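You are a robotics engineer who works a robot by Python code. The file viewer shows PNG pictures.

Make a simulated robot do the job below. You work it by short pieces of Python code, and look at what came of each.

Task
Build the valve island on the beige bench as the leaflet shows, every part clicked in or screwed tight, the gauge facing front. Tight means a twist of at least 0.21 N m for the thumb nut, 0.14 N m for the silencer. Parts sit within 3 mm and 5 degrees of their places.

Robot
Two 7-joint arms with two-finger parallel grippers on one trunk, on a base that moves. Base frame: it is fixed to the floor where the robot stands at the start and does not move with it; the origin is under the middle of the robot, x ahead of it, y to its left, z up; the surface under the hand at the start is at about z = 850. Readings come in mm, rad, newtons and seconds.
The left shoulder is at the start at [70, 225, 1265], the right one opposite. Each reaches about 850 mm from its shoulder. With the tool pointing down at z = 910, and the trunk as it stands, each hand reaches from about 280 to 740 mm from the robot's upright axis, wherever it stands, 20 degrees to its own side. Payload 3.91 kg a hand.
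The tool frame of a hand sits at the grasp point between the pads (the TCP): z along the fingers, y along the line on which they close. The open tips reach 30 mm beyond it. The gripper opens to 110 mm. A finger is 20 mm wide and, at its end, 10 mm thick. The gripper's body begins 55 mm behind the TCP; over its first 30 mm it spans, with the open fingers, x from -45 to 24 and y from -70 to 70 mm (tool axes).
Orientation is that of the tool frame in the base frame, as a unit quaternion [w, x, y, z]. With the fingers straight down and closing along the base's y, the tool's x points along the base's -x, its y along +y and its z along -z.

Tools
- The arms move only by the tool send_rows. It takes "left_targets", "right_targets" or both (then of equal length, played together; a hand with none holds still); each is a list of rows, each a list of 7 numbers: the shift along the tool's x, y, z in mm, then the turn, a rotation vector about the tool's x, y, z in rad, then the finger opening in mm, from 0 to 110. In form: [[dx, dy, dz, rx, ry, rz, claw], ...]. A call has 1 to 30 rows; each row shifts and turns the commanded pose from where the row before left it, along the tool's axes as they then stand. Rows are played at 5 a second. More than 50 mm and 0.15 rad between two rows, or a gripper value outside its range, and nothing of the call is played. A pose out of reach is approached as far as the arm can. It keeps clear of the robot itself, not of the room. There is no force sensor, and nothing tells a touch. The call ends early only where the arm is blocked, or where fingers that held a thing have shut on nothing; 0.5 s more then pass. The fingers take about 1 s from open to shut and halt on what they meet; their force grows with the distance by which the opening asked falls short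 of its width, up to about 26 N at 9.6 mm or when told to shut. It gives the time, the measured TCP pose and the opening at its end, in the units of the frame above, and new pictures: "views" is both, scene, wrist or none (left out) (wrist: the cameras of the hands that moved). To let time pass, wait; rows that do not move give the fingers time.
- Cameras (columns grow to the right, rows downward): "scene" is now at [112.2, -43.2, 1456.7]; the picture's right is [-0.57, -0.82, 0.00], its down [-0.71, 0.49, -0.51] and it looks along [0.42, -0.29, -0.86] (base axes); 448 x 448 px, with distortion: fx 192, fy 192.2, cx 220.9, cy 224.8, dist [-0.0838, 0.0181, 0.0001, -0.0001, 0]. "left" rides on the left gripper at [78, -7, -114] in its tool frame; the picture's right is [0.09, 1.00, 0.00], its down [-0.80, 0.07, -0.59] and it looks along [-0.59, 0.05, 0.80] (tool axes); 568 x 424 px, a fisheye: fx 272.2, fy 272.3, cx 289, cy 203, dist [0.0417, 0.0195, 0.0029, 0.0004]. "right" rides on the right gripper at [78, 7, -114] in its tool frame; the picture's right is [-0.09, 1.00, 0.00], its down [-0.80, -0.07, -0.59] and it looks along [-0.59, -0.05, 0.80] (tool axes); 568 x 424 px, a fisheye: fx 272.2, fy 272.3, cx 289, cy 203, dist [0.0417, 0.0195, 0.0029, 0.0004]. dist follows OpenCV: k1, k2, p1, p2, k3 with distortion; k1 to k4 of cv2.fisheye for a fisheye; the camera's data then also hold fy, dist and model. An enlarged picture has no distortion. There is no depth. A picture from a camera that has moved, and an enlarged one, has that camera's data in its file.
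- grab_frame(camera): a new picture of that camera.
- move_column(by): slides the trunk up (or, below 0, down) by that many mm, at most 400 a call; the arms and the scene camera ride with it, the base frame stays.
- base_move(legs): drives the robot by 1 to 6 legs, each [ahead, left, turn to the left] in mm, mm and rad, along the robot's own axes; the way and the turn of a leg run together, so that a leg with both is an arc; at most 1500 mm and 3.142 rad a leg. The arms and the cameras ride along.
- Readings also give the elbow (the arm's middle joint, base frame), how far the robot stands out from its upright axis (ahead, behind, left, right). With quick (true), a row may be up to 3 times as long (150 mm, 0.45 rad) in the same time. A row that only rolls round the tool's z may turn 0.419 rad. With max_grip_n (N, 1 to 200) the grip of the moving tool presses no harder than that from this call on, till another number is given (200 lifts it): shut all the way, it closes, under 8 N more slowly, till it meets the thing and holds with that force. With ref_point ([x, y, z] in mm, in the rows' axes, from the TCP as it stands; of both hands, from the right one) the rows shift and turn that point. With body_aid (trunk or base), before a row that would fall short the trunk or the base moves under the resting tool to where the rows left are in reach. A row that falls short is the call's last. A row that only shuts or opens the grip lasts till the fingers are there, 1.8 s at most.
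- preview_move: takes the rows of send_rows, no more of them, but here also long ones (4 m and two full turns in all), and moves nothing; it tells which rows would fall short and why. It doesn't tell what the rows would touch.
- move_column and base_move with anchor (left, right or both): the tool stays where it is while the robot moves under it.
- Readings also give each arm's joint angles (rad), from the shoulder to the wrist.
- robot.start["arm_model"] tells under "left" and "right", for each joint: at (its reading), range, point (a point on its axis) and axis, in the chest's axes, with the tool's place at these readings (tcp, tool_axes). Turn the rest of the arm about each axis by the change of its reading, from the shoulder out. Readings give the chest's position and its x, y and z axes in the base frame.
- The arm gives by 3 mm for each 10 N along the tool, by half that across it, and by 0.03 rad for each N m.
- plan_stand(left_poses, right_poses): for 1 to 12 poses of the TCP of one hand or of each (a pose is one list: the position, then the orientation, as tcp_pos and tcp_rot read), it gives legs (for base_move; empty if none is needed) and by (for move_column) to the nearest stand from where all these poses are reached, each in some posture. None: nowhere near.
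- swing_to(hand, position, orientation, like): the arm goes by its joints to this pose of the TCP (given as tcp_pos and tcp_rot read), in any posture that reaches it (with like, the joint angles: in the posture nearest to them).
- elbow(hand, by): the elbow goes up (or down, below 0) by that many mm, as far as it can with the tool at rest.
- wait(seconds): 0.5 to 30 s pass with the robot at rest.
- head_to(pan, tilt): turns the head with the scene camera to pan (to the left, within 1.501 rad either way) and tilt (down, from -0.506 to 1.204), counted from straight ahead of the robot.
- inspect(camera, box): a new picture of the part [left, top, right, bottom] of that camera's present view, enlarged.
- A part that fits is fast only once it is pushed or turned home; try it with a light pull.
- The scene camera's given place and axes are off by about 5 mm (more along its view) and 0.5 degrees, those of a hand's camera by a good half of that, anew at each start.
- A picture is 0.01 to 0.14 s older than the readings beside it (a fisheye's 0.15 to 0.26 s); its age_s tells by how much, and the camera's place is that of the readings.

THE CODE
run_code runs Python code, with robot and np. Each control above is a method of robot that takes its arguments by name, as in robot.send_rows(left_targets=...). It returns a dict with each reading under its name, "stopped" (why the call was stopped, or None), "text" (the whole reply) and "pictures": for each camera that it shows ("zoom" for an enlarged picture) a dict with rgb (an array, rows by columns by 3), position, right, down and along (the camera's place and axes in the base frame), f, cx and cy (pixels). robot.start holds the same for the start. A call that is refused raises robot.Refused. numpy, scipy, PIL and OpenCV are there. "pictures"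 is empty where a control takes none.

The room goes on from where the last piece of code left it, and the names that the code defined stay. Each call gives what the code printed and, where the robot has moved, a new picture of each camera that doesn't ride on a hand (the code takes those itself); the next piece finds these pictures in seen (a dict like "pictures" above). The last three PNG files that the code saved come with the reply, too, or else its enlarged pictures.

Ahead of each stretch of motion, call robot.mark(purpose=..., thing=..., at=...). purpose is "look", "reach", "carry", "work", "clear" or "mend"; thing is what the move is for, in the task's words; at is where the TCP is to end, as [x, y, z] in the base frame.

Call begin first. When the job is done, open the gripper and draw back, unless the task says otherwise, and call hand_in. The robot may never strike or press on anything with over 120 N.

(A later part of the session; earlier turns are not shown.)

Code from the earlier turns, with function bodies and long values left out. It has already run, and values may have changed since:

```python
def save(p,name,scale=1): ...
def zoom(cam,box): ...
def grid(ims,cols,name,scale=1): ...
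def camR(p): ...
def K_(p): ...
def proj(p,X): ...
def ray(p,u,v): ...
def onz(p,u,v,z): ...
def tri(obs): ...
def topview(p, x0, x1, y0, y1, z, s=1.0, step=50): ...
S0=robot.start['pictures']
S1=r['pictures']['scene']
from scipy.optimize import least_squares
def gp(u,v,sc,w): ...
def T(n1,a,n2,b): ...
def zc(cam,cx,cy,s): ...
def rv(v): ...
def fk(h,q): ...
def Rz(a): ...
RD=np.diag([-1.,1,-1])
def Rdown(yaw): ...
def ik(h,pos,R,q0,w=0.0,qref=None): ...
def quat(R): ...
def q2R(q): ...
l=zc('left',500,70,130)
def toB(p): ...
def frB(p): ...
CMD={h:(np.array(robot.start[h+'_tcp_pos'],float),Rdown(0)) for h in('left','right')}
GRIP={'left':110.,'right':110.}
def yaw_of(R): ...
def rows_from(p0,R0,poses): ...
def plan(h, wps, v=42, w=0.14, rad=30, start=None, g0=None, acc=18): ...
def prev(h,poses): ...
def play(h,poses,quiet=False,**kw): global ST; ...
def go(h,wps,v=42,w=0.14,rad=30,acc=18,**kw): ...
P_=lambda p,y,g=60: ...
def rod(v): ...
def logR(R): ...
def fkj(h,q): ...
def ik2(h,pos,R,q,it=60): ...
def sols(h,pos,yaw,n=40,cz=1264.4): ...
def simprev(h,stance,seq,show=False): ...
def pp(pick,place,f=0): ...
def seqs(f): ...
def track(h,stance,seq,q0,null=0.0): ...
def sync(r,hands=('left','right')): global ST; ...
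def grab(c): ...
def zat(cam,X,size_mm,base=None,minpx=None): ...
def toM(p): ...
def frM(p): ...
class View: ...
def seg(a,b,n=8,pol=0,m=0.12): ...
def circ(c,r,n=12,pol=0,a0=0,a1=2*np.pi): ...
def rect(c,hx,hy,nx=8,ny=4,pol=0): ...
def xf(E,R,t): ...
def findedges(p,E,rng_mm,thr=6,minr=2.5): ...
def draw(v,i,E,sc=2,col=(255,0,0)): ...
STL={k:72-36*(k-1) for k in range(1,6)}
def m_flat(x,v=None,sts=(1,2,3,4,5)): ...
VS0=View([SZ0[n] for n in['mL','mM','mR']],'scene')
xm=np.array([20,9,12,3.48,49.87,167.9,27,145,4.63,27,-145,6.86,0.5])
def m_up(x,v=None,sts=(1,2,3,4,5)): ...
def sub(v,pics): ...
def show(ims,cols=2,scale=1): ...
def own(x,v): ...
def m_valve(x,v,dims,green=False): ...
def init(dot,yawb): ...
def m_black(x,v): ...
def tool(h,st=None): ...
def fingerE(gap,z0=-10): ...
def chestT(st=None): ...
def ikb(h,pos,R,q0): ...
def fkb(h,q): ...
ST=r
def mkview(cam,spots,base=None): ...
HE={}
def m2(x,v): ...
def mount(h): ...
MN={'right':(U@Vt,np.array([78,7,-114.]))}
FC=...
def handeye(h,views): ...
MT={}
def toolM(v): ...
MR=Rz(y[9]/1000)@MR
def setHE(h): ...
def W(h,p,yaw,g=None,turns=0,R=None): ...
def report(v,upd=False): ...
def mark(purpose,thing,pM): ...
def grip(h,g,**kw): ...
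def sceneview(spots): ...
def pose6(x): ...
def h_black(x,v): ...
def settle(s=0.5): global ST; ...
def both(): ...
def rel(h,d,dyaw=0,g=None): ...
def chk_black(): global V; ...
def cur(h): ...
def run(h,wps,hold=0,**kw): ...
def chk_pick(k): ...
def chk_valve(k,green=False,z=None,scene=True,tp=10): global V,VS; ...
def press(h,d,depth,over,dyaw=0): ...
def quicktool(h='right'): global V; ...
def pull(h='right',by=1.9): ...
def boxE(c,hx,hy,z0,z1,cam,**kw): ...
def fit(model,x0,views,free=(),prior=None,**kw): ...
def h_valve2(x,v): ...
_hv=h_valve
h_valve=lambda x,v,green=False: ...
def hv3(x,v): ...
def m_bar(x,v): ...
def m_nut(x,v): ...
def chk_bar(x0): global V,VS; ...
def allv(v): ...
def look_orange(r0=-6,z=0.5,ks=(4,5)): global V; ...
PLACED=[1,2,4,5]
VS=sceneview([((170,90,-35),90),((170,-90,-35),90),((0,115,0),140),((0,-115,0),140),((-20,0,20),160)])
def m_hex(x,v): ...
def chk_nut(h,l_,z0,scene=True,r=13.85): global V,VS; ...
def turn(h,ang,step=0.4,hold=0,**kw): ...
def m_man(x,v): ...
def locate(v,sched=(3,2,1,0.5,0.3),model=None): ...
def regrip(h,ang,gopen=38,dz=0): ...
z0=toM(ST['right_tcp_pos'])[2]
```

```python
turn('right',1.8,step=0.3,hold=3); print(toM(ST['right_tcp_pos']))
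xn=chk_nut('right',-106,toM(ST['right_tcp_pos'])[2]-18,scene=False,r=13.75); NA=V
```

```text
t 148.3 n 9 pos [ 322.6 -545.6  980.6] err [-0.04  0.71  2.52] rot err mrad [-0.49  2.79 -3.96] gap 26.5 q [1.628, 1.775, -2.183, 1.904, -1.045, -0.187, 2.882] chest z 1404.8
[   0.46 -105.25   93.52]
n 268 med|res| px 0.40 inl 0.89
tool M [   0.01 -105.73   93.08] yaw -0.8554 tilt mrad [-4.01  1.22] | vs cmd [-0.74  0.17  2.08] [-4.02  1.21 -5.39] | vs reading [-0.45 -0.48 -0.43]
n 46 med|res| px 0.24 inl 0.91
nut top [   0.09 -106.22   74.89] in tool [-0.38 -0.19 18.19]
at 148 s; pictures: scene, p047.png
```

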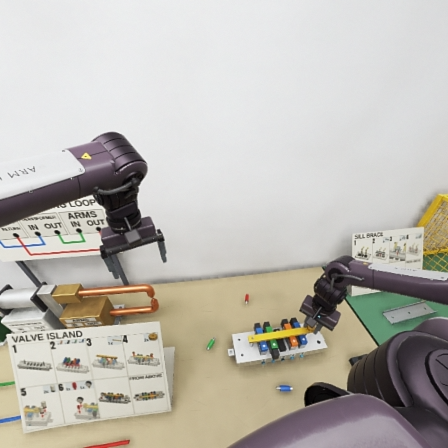

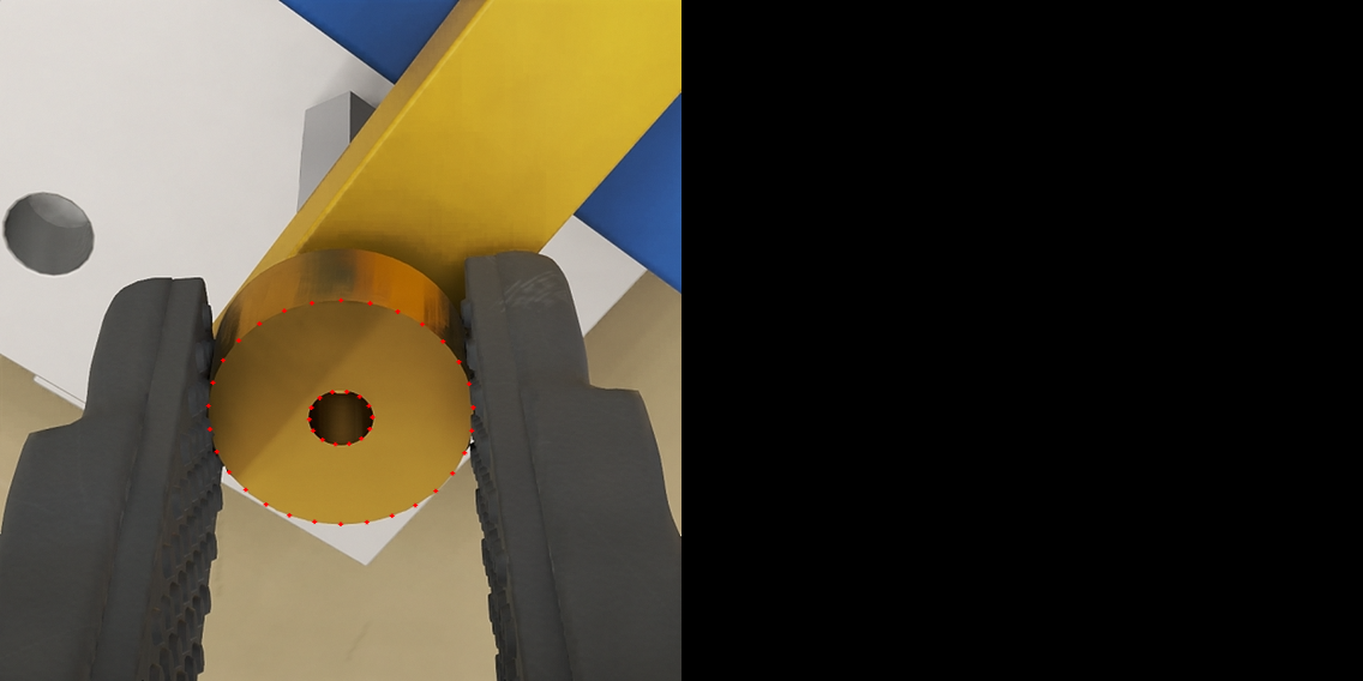

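```python
def lag(h): return 1000*logR(q2R(ST[h+'_tcp_rot'])@CMD[h][1].T)[2]
regrip('right',5.8,dz=1.3)
play('right',[rel('right',(0,0,-1.5))],quiet=True)
turn('right',2.0)
if lag('right')<5: turn('right',3.8,hold=3)
xn=chk_nut('right',-106,toM(ST['right_tcp_pos'])[2]-18,scene=False,r=13.75); NB=V
```

```text
t 153.5 n 1 pos [ 322.1 -544.8  981.3] err [-0.54  1.51  1.92] rot err mrad [ 2.82 -0.19 -4.97] gap 27.0 q [1.276, 1.749, -1.887, 1.92, -0.976, -0.145, -2.885] chest z 1403.3
t 155.5 n 5 pos [ 323.4 -546.8  981.1] err [ 0.76 -0.49  3.22] rot err mrad [ 1.92 -0.56 -6.49] gap 26.7 q [1.351, 1.751, -1.955, 1.915, -0.984, -0.155, -0.89] chest z 1404.1
t 158.1 n 13 pos [ 321.6 -544.8  980. ] err [-1.04  1.51  2.12] rot err mrad [ 1.15  1.64 -5.6 ] gap 26.7 q [1.597, 1.772, -2.161, 1.906, -1.033, -0.183, 2.885] chest z 1405.2
n 267 med|res| px 0.36 inl 0.90
tool M [  -0.12 -105.77   92.23] yaw -0.8540 tilt mrad [-1.36 -0.58] | vs cmd [-0.87  0.13  1.43] [-1.36 -0.58 -3.97] | vs reading [ 0.64 -0.9  -0.69]
n 43 med|res| px 0.25 inl 0.95
nut top [   0.06 -106.15   74.2 ] in tool [-0.38 -0.11 18.03]
at 158 s; pictures: scene, p048.png
```

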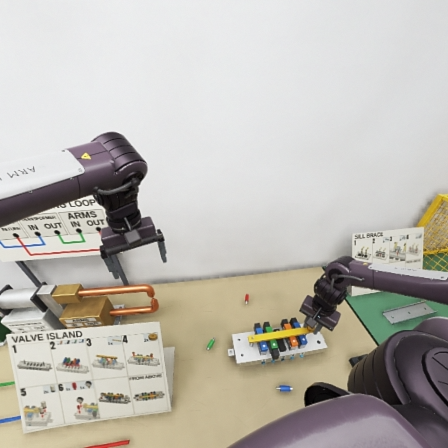

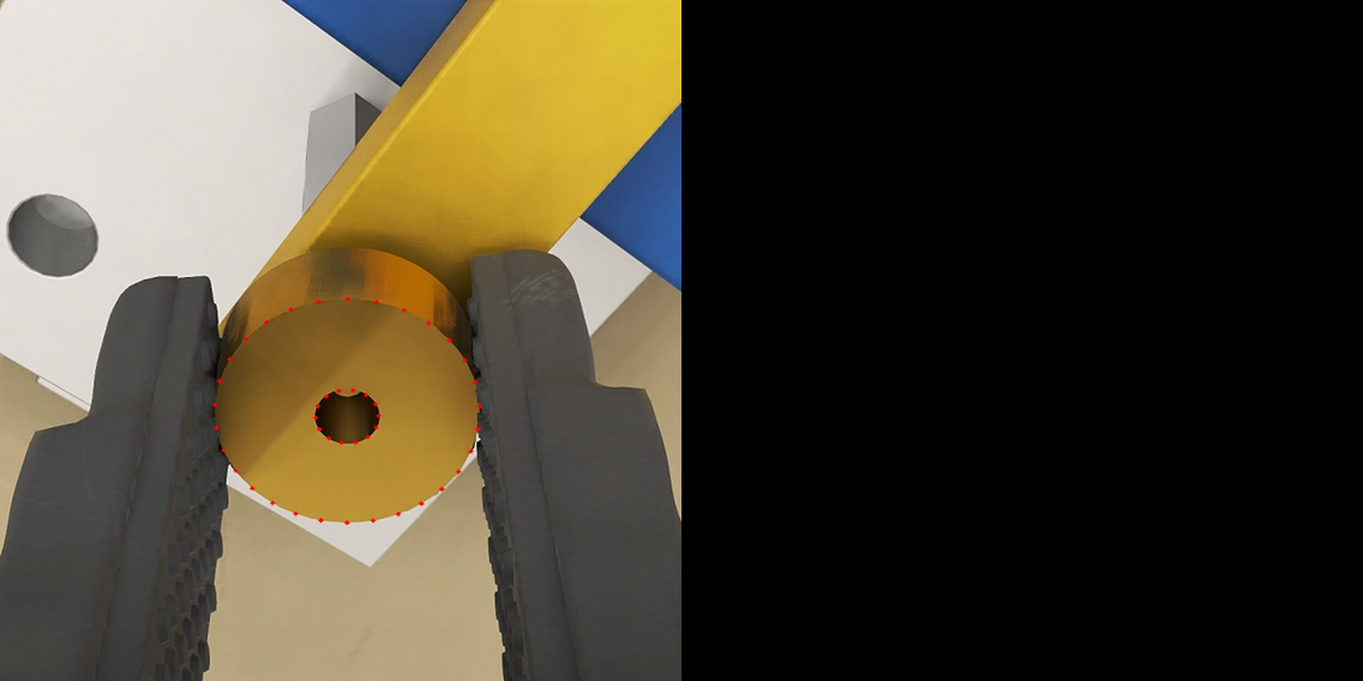

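```python
HZ=[zat('right',frM((0,-106,74)),30)]
regrip('right',5.8,dz=0.7)
play('right',[rel('right',(0,0,-1.2))],quiet=True)
done=0
for a in(3.2,1.3,1.3):
    turn('right',a); done+=a
    if lag('right')>4: break
print(done); settle(0.5); print(lag('right'))
xn=chk_nut('right',-106,toM(ST['right_tcp_pos'])[2]-18,scene=False,r=13.75); NC=V
HZ.append(zat('right',frM((0,-106,74)),30)); show(HZ,2)
```

```text
t 163.1 n 1 pos [ 321.8 -546.2  979.4] err [-0.84  0.11  0.82] rot err mrad [-1.13  4.33 -3.46] gap 27.1 q [1.201, 1.742, -1.822, 1.92, -0.965, -0.143, -2.878] chest z 1403.1
t 165.7 n 8 pos [ 321.6 -546.5  978.9] err [-1.04 -0.19  1.52] rot err mrad [  1.27  -1.54 -13.17] gap 27.1 q [1.398, 1.756, -1.995, 1.915, -0.99, -0.162, 0.309] chest z 1402.6
t 166.9 n 4 pos [ 321.3 -546.5  979. ] err [-1.34 -0.19  1.62] rot err mrad [-1.92 -2.08 -6.54] gap 27.1 q [1.489, 1.761, -2.075, 1.913, -1.005, -0.176, 1.597] chest z 1404.4
t 168.1 n 4 pos [ 321.5 -546.4  978.8] err [-1.14 -0.09  1.42] rot err mrad [-0.49  2.78 -8.38] gap 27.1 q [1.62, 1.773, -2.182, 1.906, -1.035, -0.188, 2.885] chest z 1404.4
5.8
-11.170353023443207
n 270 med|res| px 0.34 inl 0.90
tool M [   0.22 -106.07   91.04] yaw -0.8601 tilt mrad [-2.21  0.28] | vs cmd [-0.53 -0.17  0.74] [ -2.21   0.27 -10.12] | vs reading [ 0.5   0.33 -0.68]
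n 43 med|res| px 0.16 inl 0.98
nut top [   0.09 -106.12   73.26] in tool [ 0.07 -0.1  17.78]
at 169 s; pictures: scene, p049.png, p050.png
```

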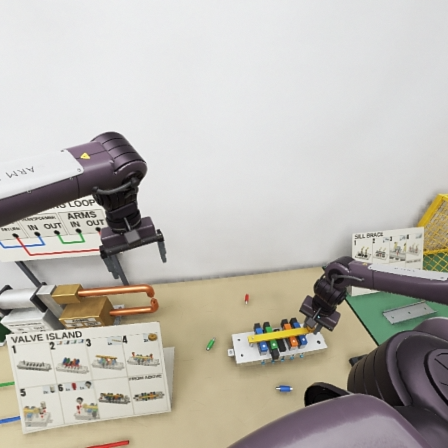

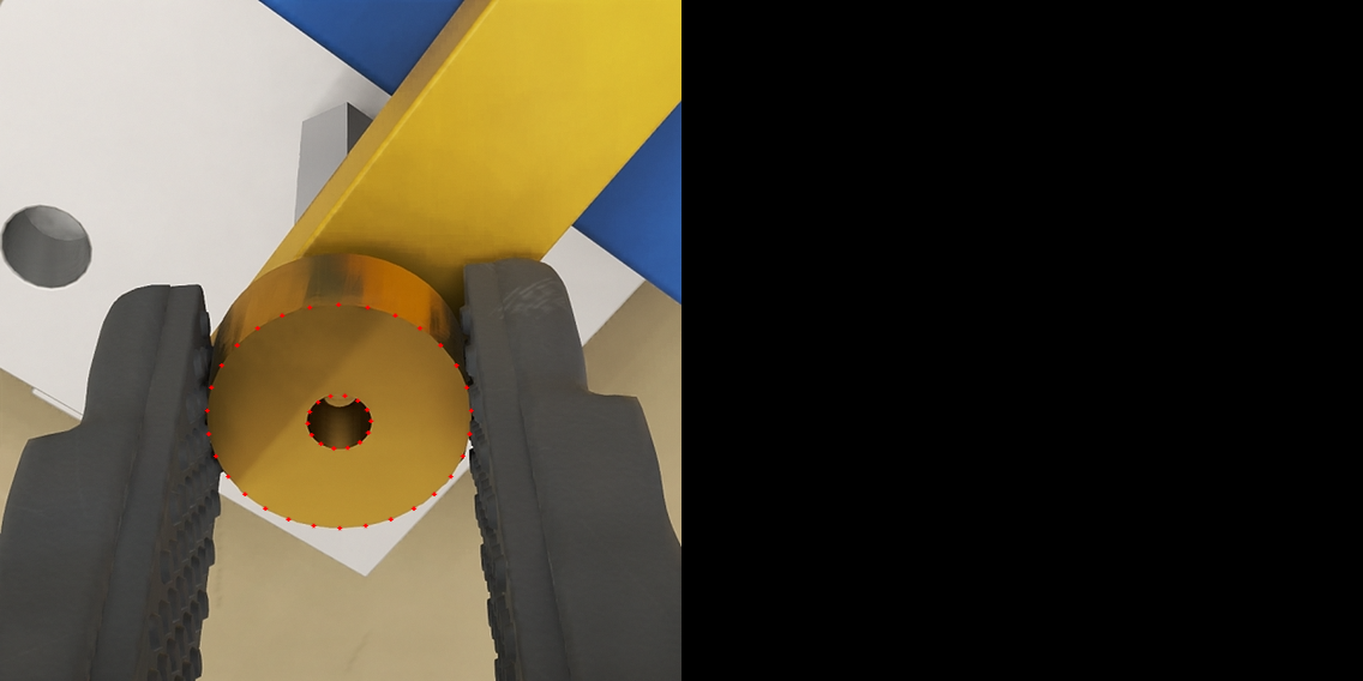

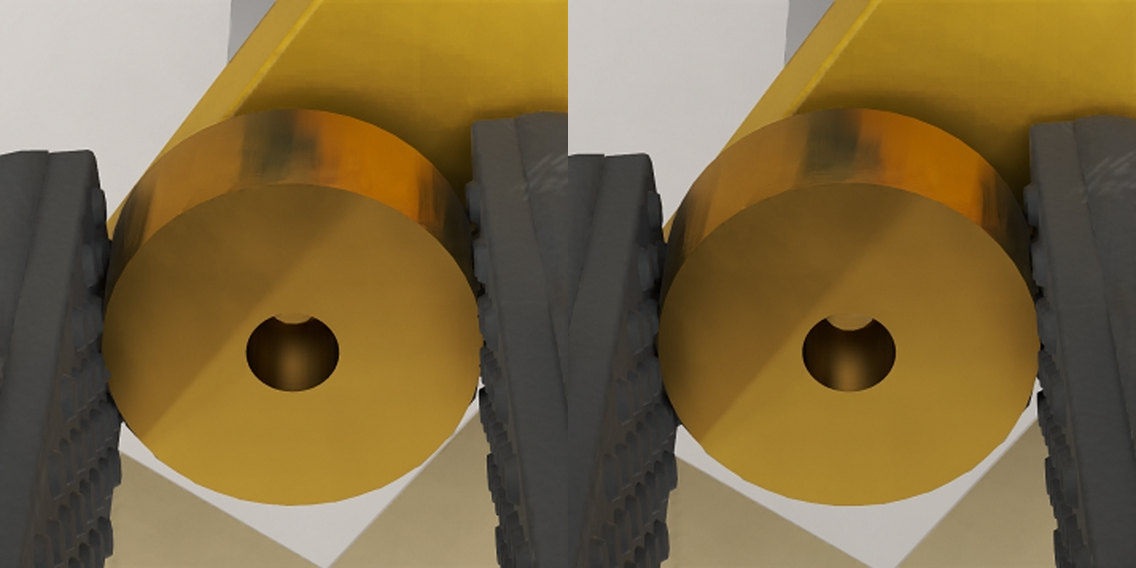

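```python
def tview(h,pics):
    v=View(pics,h); Rm,tm=MT[h]; v.R=RD@Rm; v.t=RD@tm; return v   # frame: TCP at the origin, z up
def studdepth(h,pic=None,d0=5.5):
    if pic is None:
        b=grab(h); uv=proj(tview(h,[b]).pic(0),[0,0,-18])[0]; pic=zc(h,uv[0],uv[1],60)
    v=tview(h,[pic])
    x=fit(lambda x,v:np.vstack([circ(x,13.75,60),circ(x,3.3,24,1,-2.3,2.3)]),[0,0,-18],[v],sched=(2,1,0.4,0.2),thr=3,verbose=False)
    m=lambda d,v:circ((x[0],x[1],x[2]-d[0]),1.93,14,-1,-0.6,0.6)
    d=fit(m,[d0],[v],sched=(0.7,0.3,0.15),thr=3,verbose=False); studdepth.im=draw(v,0,m(d,v),1); return float(d[0]),x
print([studdepth('right',p,6) for p in HZ])
regrip('right',5.8,dz=0.2); dprev=studdepth('right')[0]; print(dprev)
play('right',[rel('right',(0,0,-1.0))],quiet=True)
done=0
for a in(3.0,2.8):
    turn('right',a,hold=2); done+=a; d,x=studdepth('right'); print('depth',d,x,'advance rad',(dprev-d)*2*np.pi,'of',a)
    if (dprev-d)*2*np.pi<a-0.8: break
    dprev=d
show([studdepth.im],1)
```

```text
[(7.122665042449997, array([  0.44,  -0.12, -18.14])), (6.184422946258094, array([  0.01,  -0.12, -17.93]))]
t 173.9 n 1 pos [ 321.6 -544.3  979.7] err [-1.04  2.01  2.12] rot err mrad [ 1.7   4.14 -7.79] gap 26.9 q [1.22, 1.742, -1.841, 1.918, -0.965, -0.143, -2.876] chest z 1402.9
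6.176241703929795
t 176.4 n 10 pos [ 321.2 -545.9  977.8] err [-1.44  0.41  1.22] rot err mrad [-1.41 -1.42 -6.37] gap 26.9 q [1.403, 1.752, -2.005, 1.915, -0.988, -0.166, 0.105] chest z 1402.7
depth 5.843339965478047 [ -0.78  -0.13 -17.62] advance rad 2.0916833117745663 of 3.0
at 176 s; pictures: scene, p051.png
```

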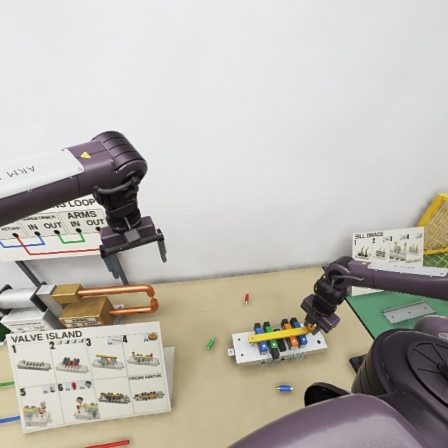

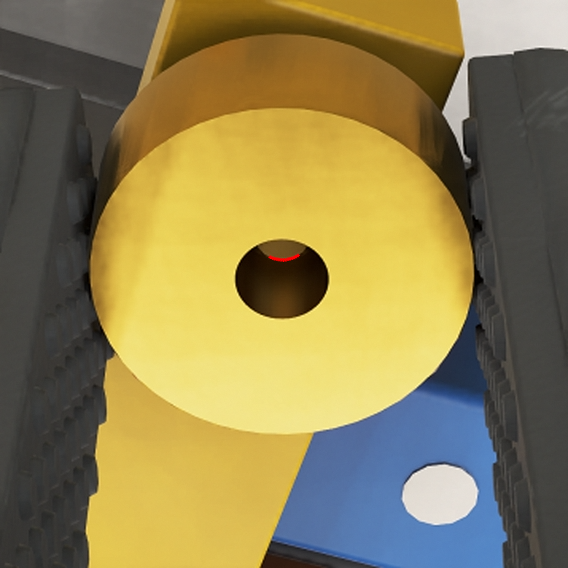

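```python
dprev=d
turn('right',1.3,step=0.26); l1=lag('right'); settle(0.5); d,x=studdepth('right'); print('lag',l1,lag('right'),'depth',d,x,'advance rad',(dprev-d)*2*np.pi)
show([studdepth.im,zat('scene',frM((0,-106,65)),70)],2)
```

```text
t 177.9 n 5 pos [ 322.7 -546.   977.9] err [0.06 0.31 1.32] rot err mrad [0.   0.   2.39] gap 26.3 q [1.433, 1.756, -2.023, 1.913, -1.0, -0.166, 1.393] chest z 1402.4
lag 2.3887636547349076 0.40789258291636576 depth 5.857634165002371 [ -0.8   -0.1  -17.33] advance rad -0.08981310442912448
at 178 s; pictures: scene, p052.png
```

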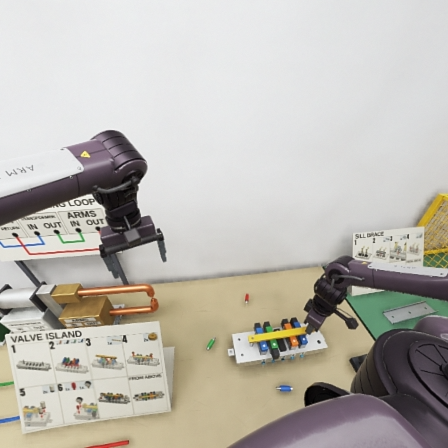

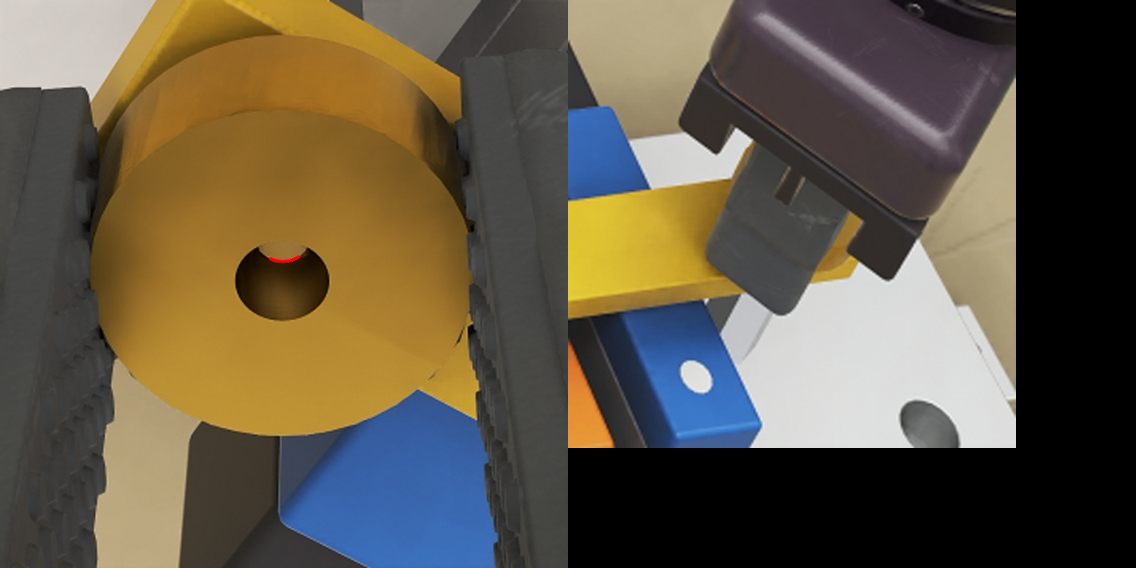

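```python
SPR=[((0,-106,40),120),((-30,-140,0),100),((-35,-50,20),100),((30,-140,0),100),((-40,20,20),120)]
Va=mkview('right',SPR); locate(Va); _,Ra=report(Va)
mark('clear','thumb nut',(0,-106,170))
play('right',[rel('right',(0,0,0.5),g=45)]*3)
Vb=mkview('right',SPR); locate(Vb); _,Rb=report(Vb); print('spring-back mrad',1000*(yaw_of(Ra)-yaw_of(Rb)))
y0=cur('right')[1]
run('right',[W('right',(0,-106,170),y0+0.7,50)],acc=12)
VS1=View([S1],'scene'); X,e=tri([(sub(VS0,[S0['scene']]).pic(0),93.9,304.8),(View([l]).pic(0),261/1.4,526/1.4)]); print(X,e)
N2=onz(sub(VS0,[S0['scene']]).pic(0),93.9,304.8,-24); print(N2,frM(N2))
sync(ST,['left']); CMD['left']=(CMD['left'][0],Rdown(0))
wl=[W('left',(N2[0]+60,N2[1]-40,270),0.1,70),W('left',(N2[0],N2[1],60),0,50),W('left',(N2[0],N2[1],15),0,50)]
print(prev('left',plan('left',wl)))
for pz in[(388,62,1110),(407,69,1120),(420,75,1150)]:
    print(prev('left',plan('left',wl+[W('left',(N2[0],N2[1],-8),0),W('left',(N2[0],N2[1],80),0),(np.array(pz),Rdown(-0.7),None),(np.array([493,-146,1050]),Rdown(-0.7),None),(np.array([493,-146,975]),Rdown(-0.7),None)])))
```

```text
n 365 med|res| px 0.42 inl 0.89
tool M [   0.75 -105.29   90.48] yaw 0.6505 tilt mrad [0.5  1.66] | vs cmd [-0.    0.61  0.98] [0.5  1.66 0.51] | vs reading [ 0.05  0.3  -0.34]
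t 179.5 n 3 pos [ 322.7 -545.3  977.2] err [0.06 1.01 0.12] rot err mrad [  1.7    2.26 -11.76] gap 45.2 q [1.433, 1.758, -2.025, 1.913, -1.0, -0.164, 1.405] chest z 1402.4
n 370 med|res| px 0.42 inl 0.88
tool M [  -0.22 -105.86   90.33] yaw 0.6406 tilt mrad [0.88 3.73] | vs cmd [-0.97  0.04  0.33] [ 0.86  3.73 -9.44] | vs reading [-0.66 -0.92  0.21]
spring-back mrad 9.940546023961993
t 181.6 n 9 pos [ 320.  -545.7 1057.8] err [-1.9   0.43  0.72] rot err mrad [ 5.3   2.82 -9.25] gap 48.5 q [1.51, 1.888, -1.808, 2.042, -1.297, -0.113, 0.738] chest z 1403.2
[-220.39  636.91  -18.13] [0.18815603325145142, 0.1881560332515708]
[-218.76  640.64  -24.  ] [389.04 228.99 863.08]
every row is in reach
every row is in reach
every row is in reach
every row is in reach
at 182 s; pictures: scene, 656_zoom.png, 657_zoom.png, 658_zoom.png
```

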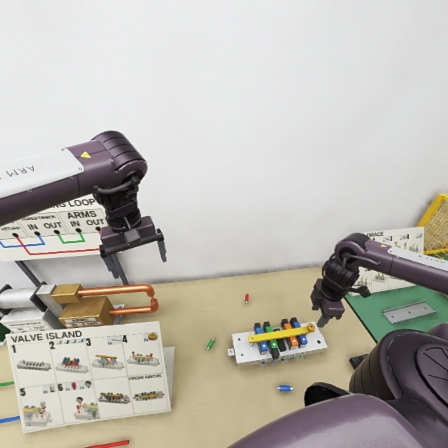

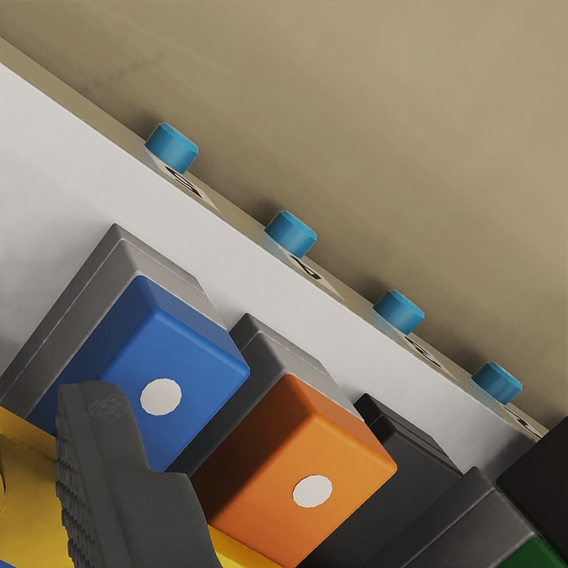

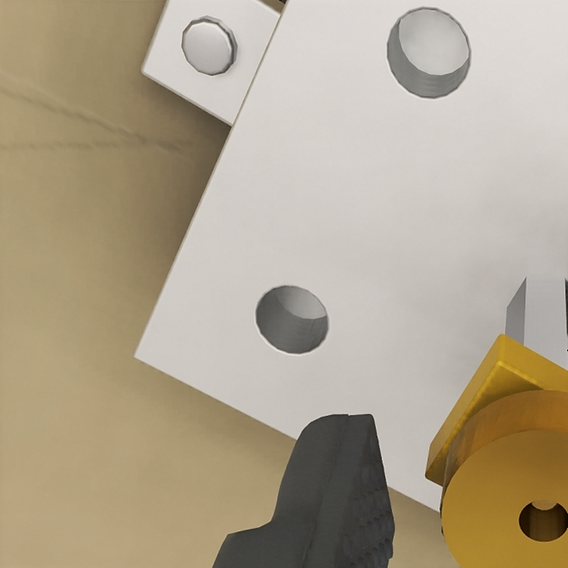

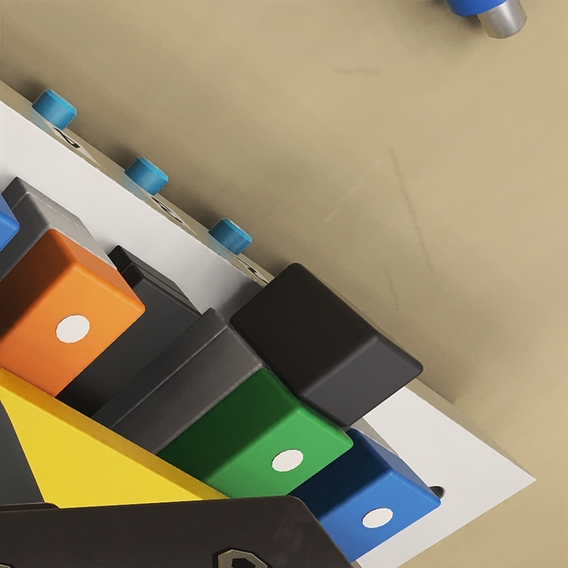

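```python
CMD['right']=(CMD['right'][0],Rz(-0.009)@CMD['right'][1])
L1=grab('left'); p,R=tool('left')
FTL=[zat('left',p+R@[0,s*60,12],60,L1) for s in(-1,1)]
VL1=View([zoom('left',[60,0,260,60]),zoom('left',[80,0,330,30])],'left',dict(ST))
show(FTL+[draw(VL1,i,m_man(0,VL1),1) for i in(0,1)],2,1.3)
```

```text
at 182 s; pictures: p053.png
```

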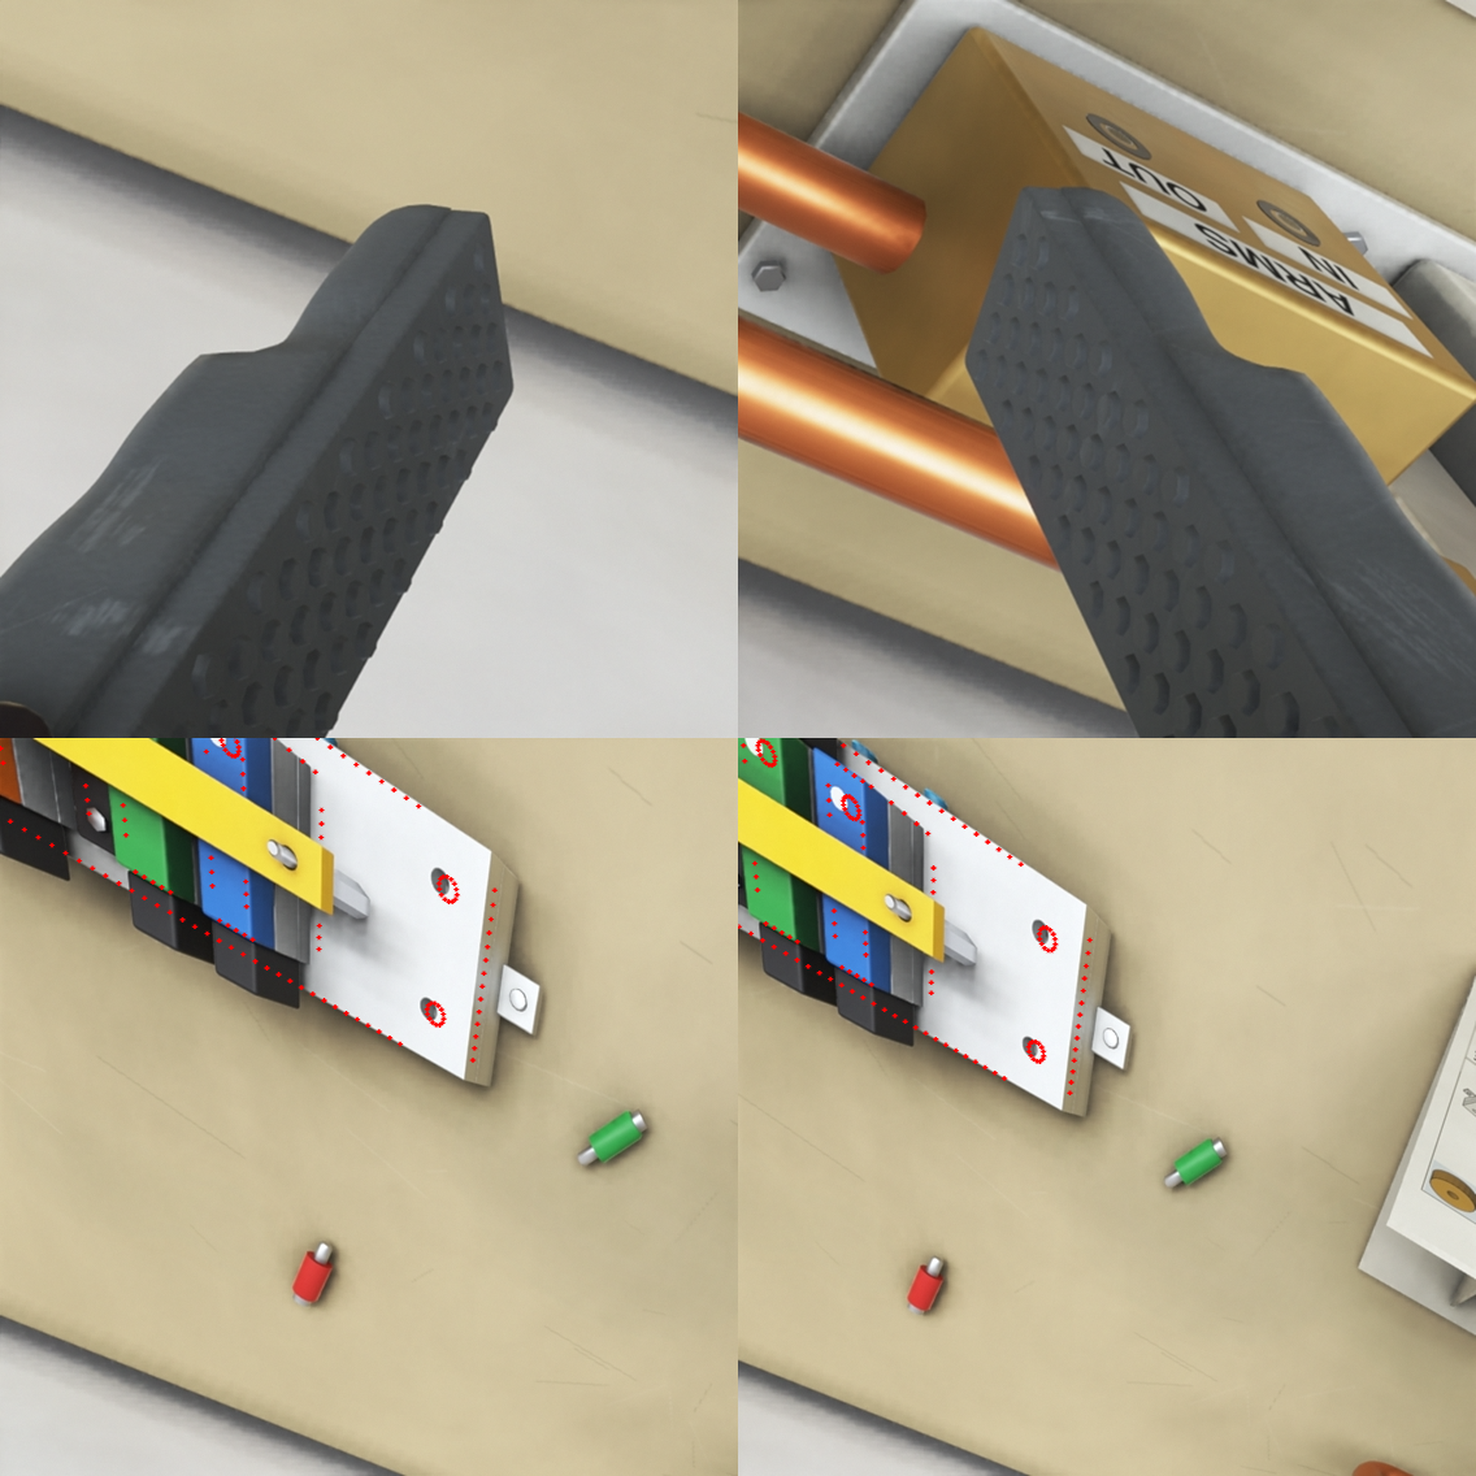

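```python
Rn=MN['right'][0].copy(); F=np.diag([1,-1,1.]); RnL=F@Rn@np.diag([-1,1,1.]); MN['left']=(RnL,np.array([78,-7,-114.]))
g=lambda u,v:((u+0.5)/1.3-0.5,(v+0.5)/1.3-0.5)
FC['left']=[(FTL[0],*g(488,213),(10.8,-55,30)),(FTL[0],*g(513.5,388),(-8.0,-55,30)),(FTL[1],*g(1021.5-738.4,187),(10.8,55,30)),(FTL[1],*g(966-738.4,360),(-8.0,55,30))]
WP=[(VL1.pics[0],*g(440,881-738.4),(-27,145,0)),(VL1.pics[0],*g(429,1009-738.4),(27,145,0)),(VL1.pics[0],*g(272,849-738.4),(0,106,67.6)),(VL1.pics[1],*g(839-738.4,798-738.4),(-26,72,47))]
Rc=VL1.Rg@RnL.T; pc=(VL1.tg-Rc@MN['left'][1]+p)/2; Rc=rod(logR(Rc@R.T)/2)@R
def res(y):
    Rm=RnL@rod(y[3:]/1000); tm=MN['left'][1]+y[:3]; out=[]
    for lst,w in((FC['left'],1.5),([(a,u,v_,(frM(X)-pc)@Rc) for a,u,v_,X in WP],3)):
        for q,u,v_,X in lst:
            q=dict(q); q.update(position=tm,right=Rm[:,0],down=Rm[:,1],along=Rm[:,2]); out+=list((proj(q,X)[0]-[u,v_])/w)
    return np.r_[out,y[3:]/6]
s=least_squares(res,np.zeros(6)); print(s.x,s.fun); MT['left']=(RnL@rod(s.x[3:]/1000),MN['left'][1]+s.x[:3]); setHE('left')
N2=np.array([-219.5,639,-24])
mark('reach','second thumb nut',(N2[0],N2[1],-6))
run('left',[W('left',(N2[0]+50,N2[1]-40,285),0.1,70),W('left',(N2[0],N2[1],70),0,52),W('left',(N2[0],N2[1],18),0,52)],rad=50,acc=12,hold=3)
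v=mkview('left',[(N2,70)]); p,R=toolM(v)
xx=fit(lambda x,v:m_nut([*x,13.75,3.3],v),N2,[v],sched=(6,4,3,2,1,0.5),thr=6); print(xx,'in tool',(xx-p)@R)
show([v.base,draw(v,0,m_nut([*xx,13.75,3.3],v),1)],2,1.2)
```

```text
[ 0.84  0.65  5.7  -2.34 -0.03  1.11] [ 0.16  0.06 -0.19  0.03  0.59 -0.07 -0.63 -0.03  0.09  0.28 -0.12  0.15  0.   -0.29  0.16  0.05 -0.39 -0.01  0.18]
t 185.8 n 21 pos [385.4 229.8 906.4] err [-2.36  2.06  1.32] rot err mrad [1.11 5.9  5.27] gap 53.0 q [1.312, 1.08, -2.129, 1.878, -0.838, -0.332, 1.908] chest z 1404.9
n 44 med|res| px 0.12 inl 1.00
[-219.43  639.75  -24.78] in tool [-1.96 -0.75 43.01]
at 186 s; pictures: scene, p054.png
```

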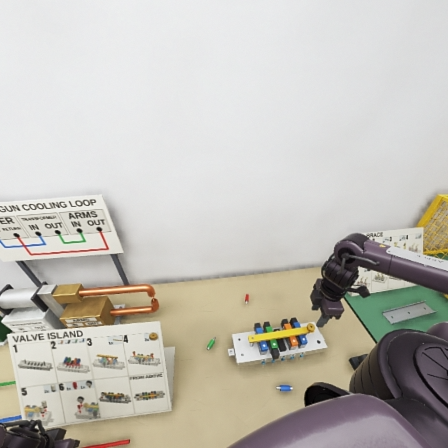

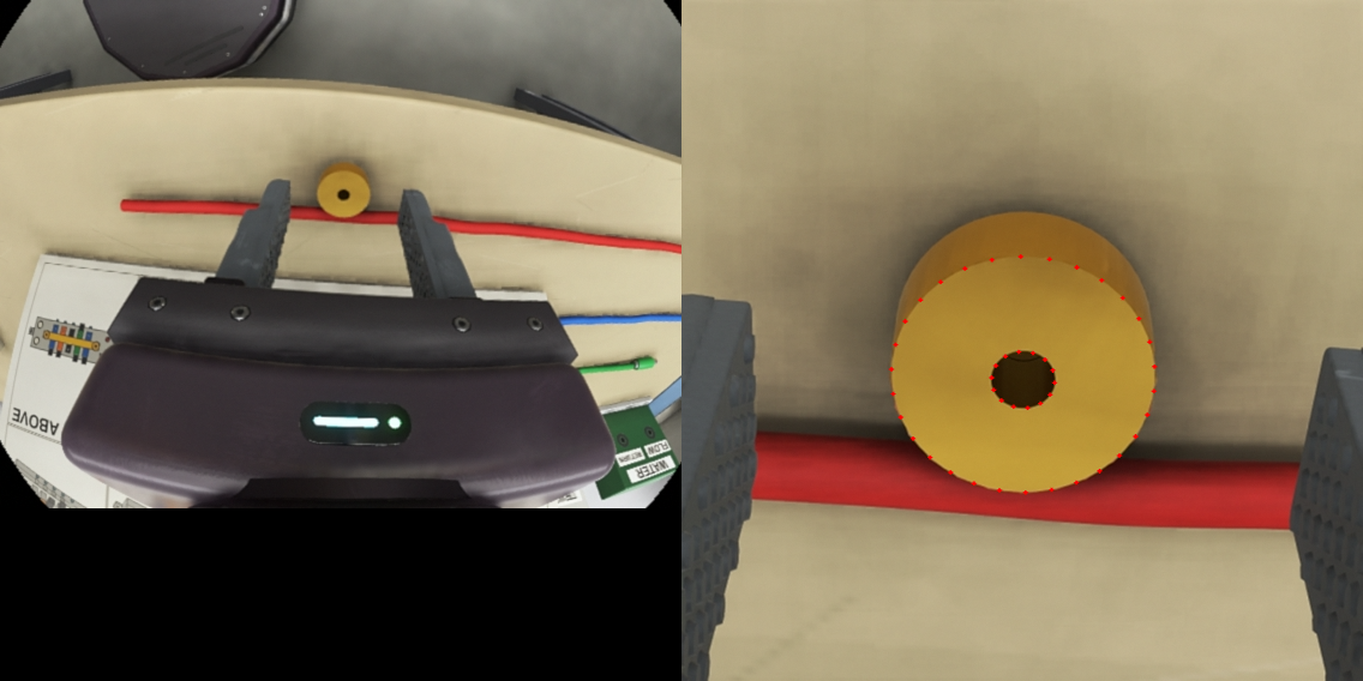

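```python
lf=zc('left',58,280,85); print('hose',onz(v.pic(0),100,365,-36)-xx)
d=(MR.T@CMD['left'][1])@[-1.9,-0.75,24.8]
play('left',[rel('left',d*[1,1,u],g=g_) for u,g_ in((0.35,50),(0.75,46),(1,42),(1,0))]); settle(0.5)
v=mkview('left',[(N2,70)]); p,R=toolM(v)
xx=fit(lambda x,v:m_nut([*x,13.75,3.3],v),p-[0,0,18],[v],sched=(3,2,1,0.5),thr=6); print('in tool',(xx-p)@R)
mark('carry','second thumb nut',(0,106,100))
p,_=cur('left')
run('left',[W('left',(p[0],p[1],90),0),(np.array([388,62,1115.]),Rdown(-0.7),None)],rad=60,acc=12)
show([lf['rgb'][::-1,::-1],draw(v,0,m_nut([*xx,13.75,3.3],v),1)],2,1.3)
```

```text
hose [ 15.74 -24.27 -11.22]
t 187.2 n 4 pos [387.1 229.5 882.3] err [-2.16  3.15  2.02] rot err mrad [ 0.74  3.93 -4.93] gap 26.5 q [1.253, 1.03, -2.131, 1.806, -0.778, -0.332, 1.881] chest z 1404.9
n 40 med|res| px 0.19 inl 0.93
in tool [ 0.51  0.08 18.78]
t 190.4 n 11 pos [ 386.8   64.6 1115.9] err [-1.2  2.6  0.9] rot err mrad [-1.19  2.57 -0.45] gap 26.5 q [1.866, 0.679, -1.977, 2.285, -1.257, 0.035, 2.435] chest z 1405.0
at 190 s; pictures: scene, p055.png
```

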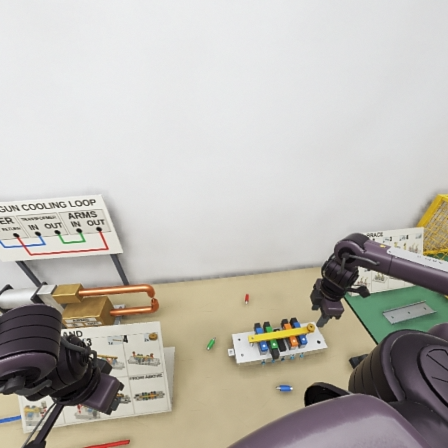

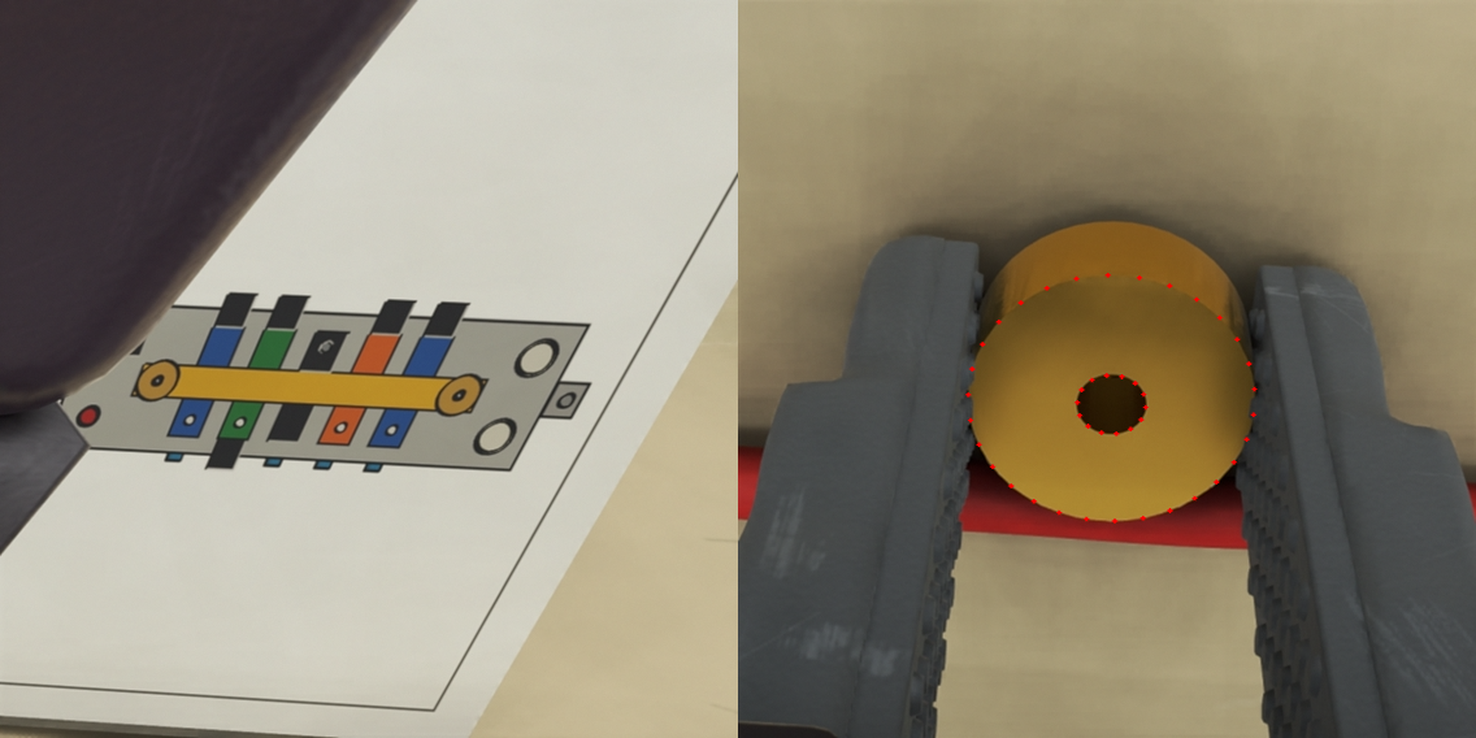

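```python
h0=ST['robot x, y, heading']
r=robot.base_move(legs=[[0,0,-0.47]]); print(r['text']); settle(0.6); sync(ST)
for h in CMD: CMD[h]=(CMD[h][0],Rdown(yaw_of(CMD[h][1])))
R5=grab('right'); show([R5,grab('left')],2,1.3)
print(prev('left',plan('left',[W('left',(-20,170,220),-0.8),W('left',(0,106,150),-0.8),W('left',(0,106,92),-0.8),W('left',(0,106,92),-3.7),W('left',(0,106,92),-6.6)])),cur('left'))
```

```text
time_s: 192.0
left_tcp_pos: [406.2, -104.3, 1115.5]
left_tcp_rot: [-0.001, 0.554, 0.833, 0.001]
left_finger_gap: 26.5
left_joint angles: [1.866, 0.681, -1.977, 2.285, -1.257, 0.033, 2.433]
left_elbow: [504.1, 152.7, 1471.4]
right_tcp_pos: [70.6, -617.4, 1058.4]
right_tcp_rot: [0.002, -0.243, 0.97, 0.002]
right_finger_gap: 48.5
right_joint angles: [1.545, 1.883, -1.84, 2.032, -1.3, -0.119, 0.735]
right_elbow: [-194.8, -520.7, 1406.1]
trunk travel left (down, up): [-900.0, 40.0]
robot x, y, heading: [46.0, -64.7, -0.47]
stands out: [391.0, 265.0, 470.0, 578.0]
chest position: [50.9, -66.4, 1405.6]
chest axes: [[0.8898, -0.4564, -0.0022], [0.4564, 0.8898, 0.0024], [0.0009, -0.0032, 1.0]]
head pan, tilt: [-0.499, 0.6]
left hand would fall short: row 30 (row 30: the arm would meet the robot's body; short by 0.0 mm and 0.157 rad; another posture of the arm reaches the last pose; with body_aid the robot looks for a place from which the rows are in reach) (array([-81.79, 336.52, 228.32]), -0.8023647129903617)
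at 193 s; pictures: scene, p056.png
```

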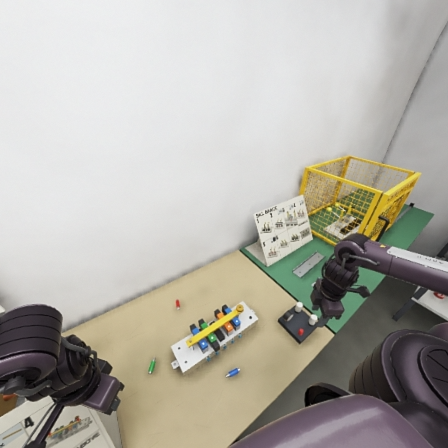

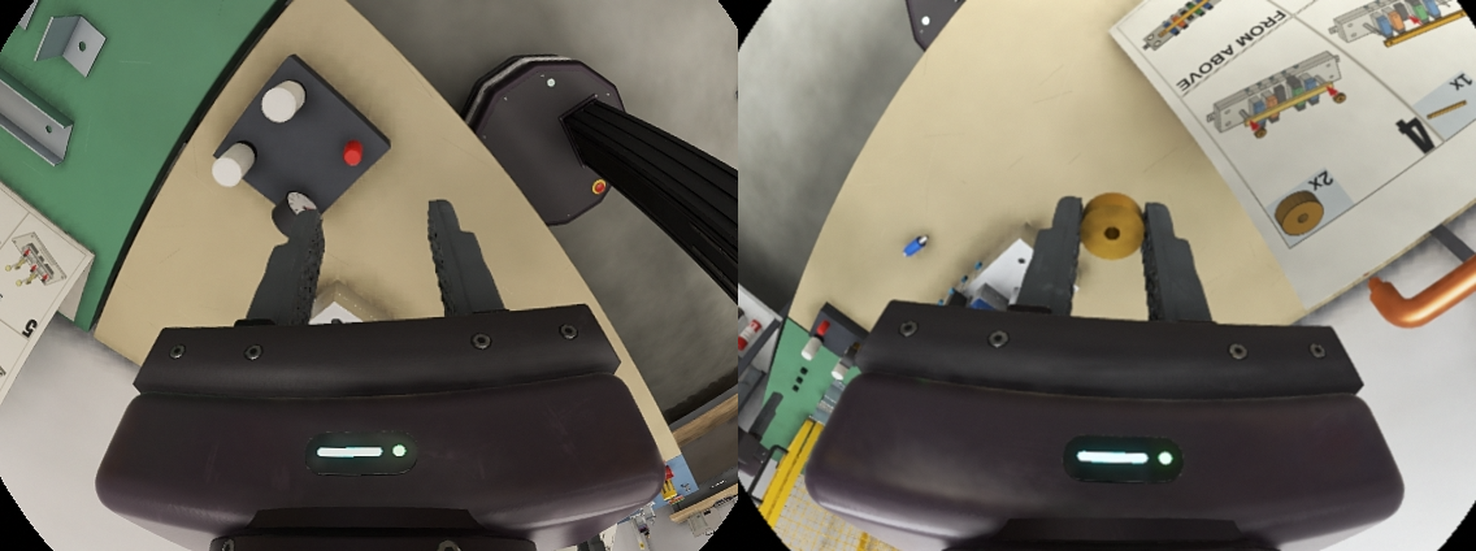

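```python
Vp=VS; HE['scene']=np.r_[Vp.Rg.T@(frM(Vp.t)-Vp.tg),1000*logR(Vp.Rg.T@MR@Vp.R)]; print(HE['scene'])
VS=mkview('scene',[((0,115,0),140),((0,-115,0),140),((-20,0,20),160)]); R0_,t0_=VS.R.copy(),VS.t.copy(); locate(VS,(6,5,4,3,2,1,0.5)); LASTS=VS
D=VS.R@R0_.T; sh=VS.t-D@t0_; print('shift at manifold',sh,1000*logR(D))
show([draw(VS,i,m_man(0,VS),1) for i in range(3)],3)
if np.linalg.norm(sh)<8:
    run('left',[W('left',(-15,165,215),-0.75),W('left',(0,106,150),-0.7),W('left',(0,106,112),-0.7)],rad=35,acc=10,v=36); settle(0.8)
    xn=chk_nut('left',106,94,r=13.75)
```

```text
[ 4.16  5.06 -1.78  2.76 -5.19  3.53]
n 336 med|res| px 0.25 inl 0.93
shift at manifold [ 0.08 -0.1  -0.11] [-0.61 -0.11 -1.79]
t 196.1 n 12 pos [ 399.2 -345.4  998.5] err [ 0.35  3.18 -0.58] rot err mrad [1.02 1.72 3.62] gap 26.5 q [1.55, -0.161, -2.047, 1.26, -1.107, 0.12, 2.429] chest z 1404.2
n 202 med|res| px 0.19 inl 0.86
tool M [ -1.32 107.71 112.21] yaw -0.6998 tilt mrad [ 5.34 -0.18] | vs cmd [-1.32  1.71  0.21] [ 5.34 -0.18  0.18] | vs reading [-0.44 -1.26  0.79]
n 45 med|res| px 0.23 inl 0.96
nut top [ -1.61 108.17  93.36] in tool [ 0.46  0.09 18.84]
n 329 med|res| px 0.44 inl 0.91
n 76 med|res| px 0.20 inl 0.88
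both [ -2.56 108.84  95.26  13.54] [0.11 0.08 0.22 0.03] in tool [ 1.62  0.01 16.95]
at 197 s; pictures: scene, p057.png, p058.png
```

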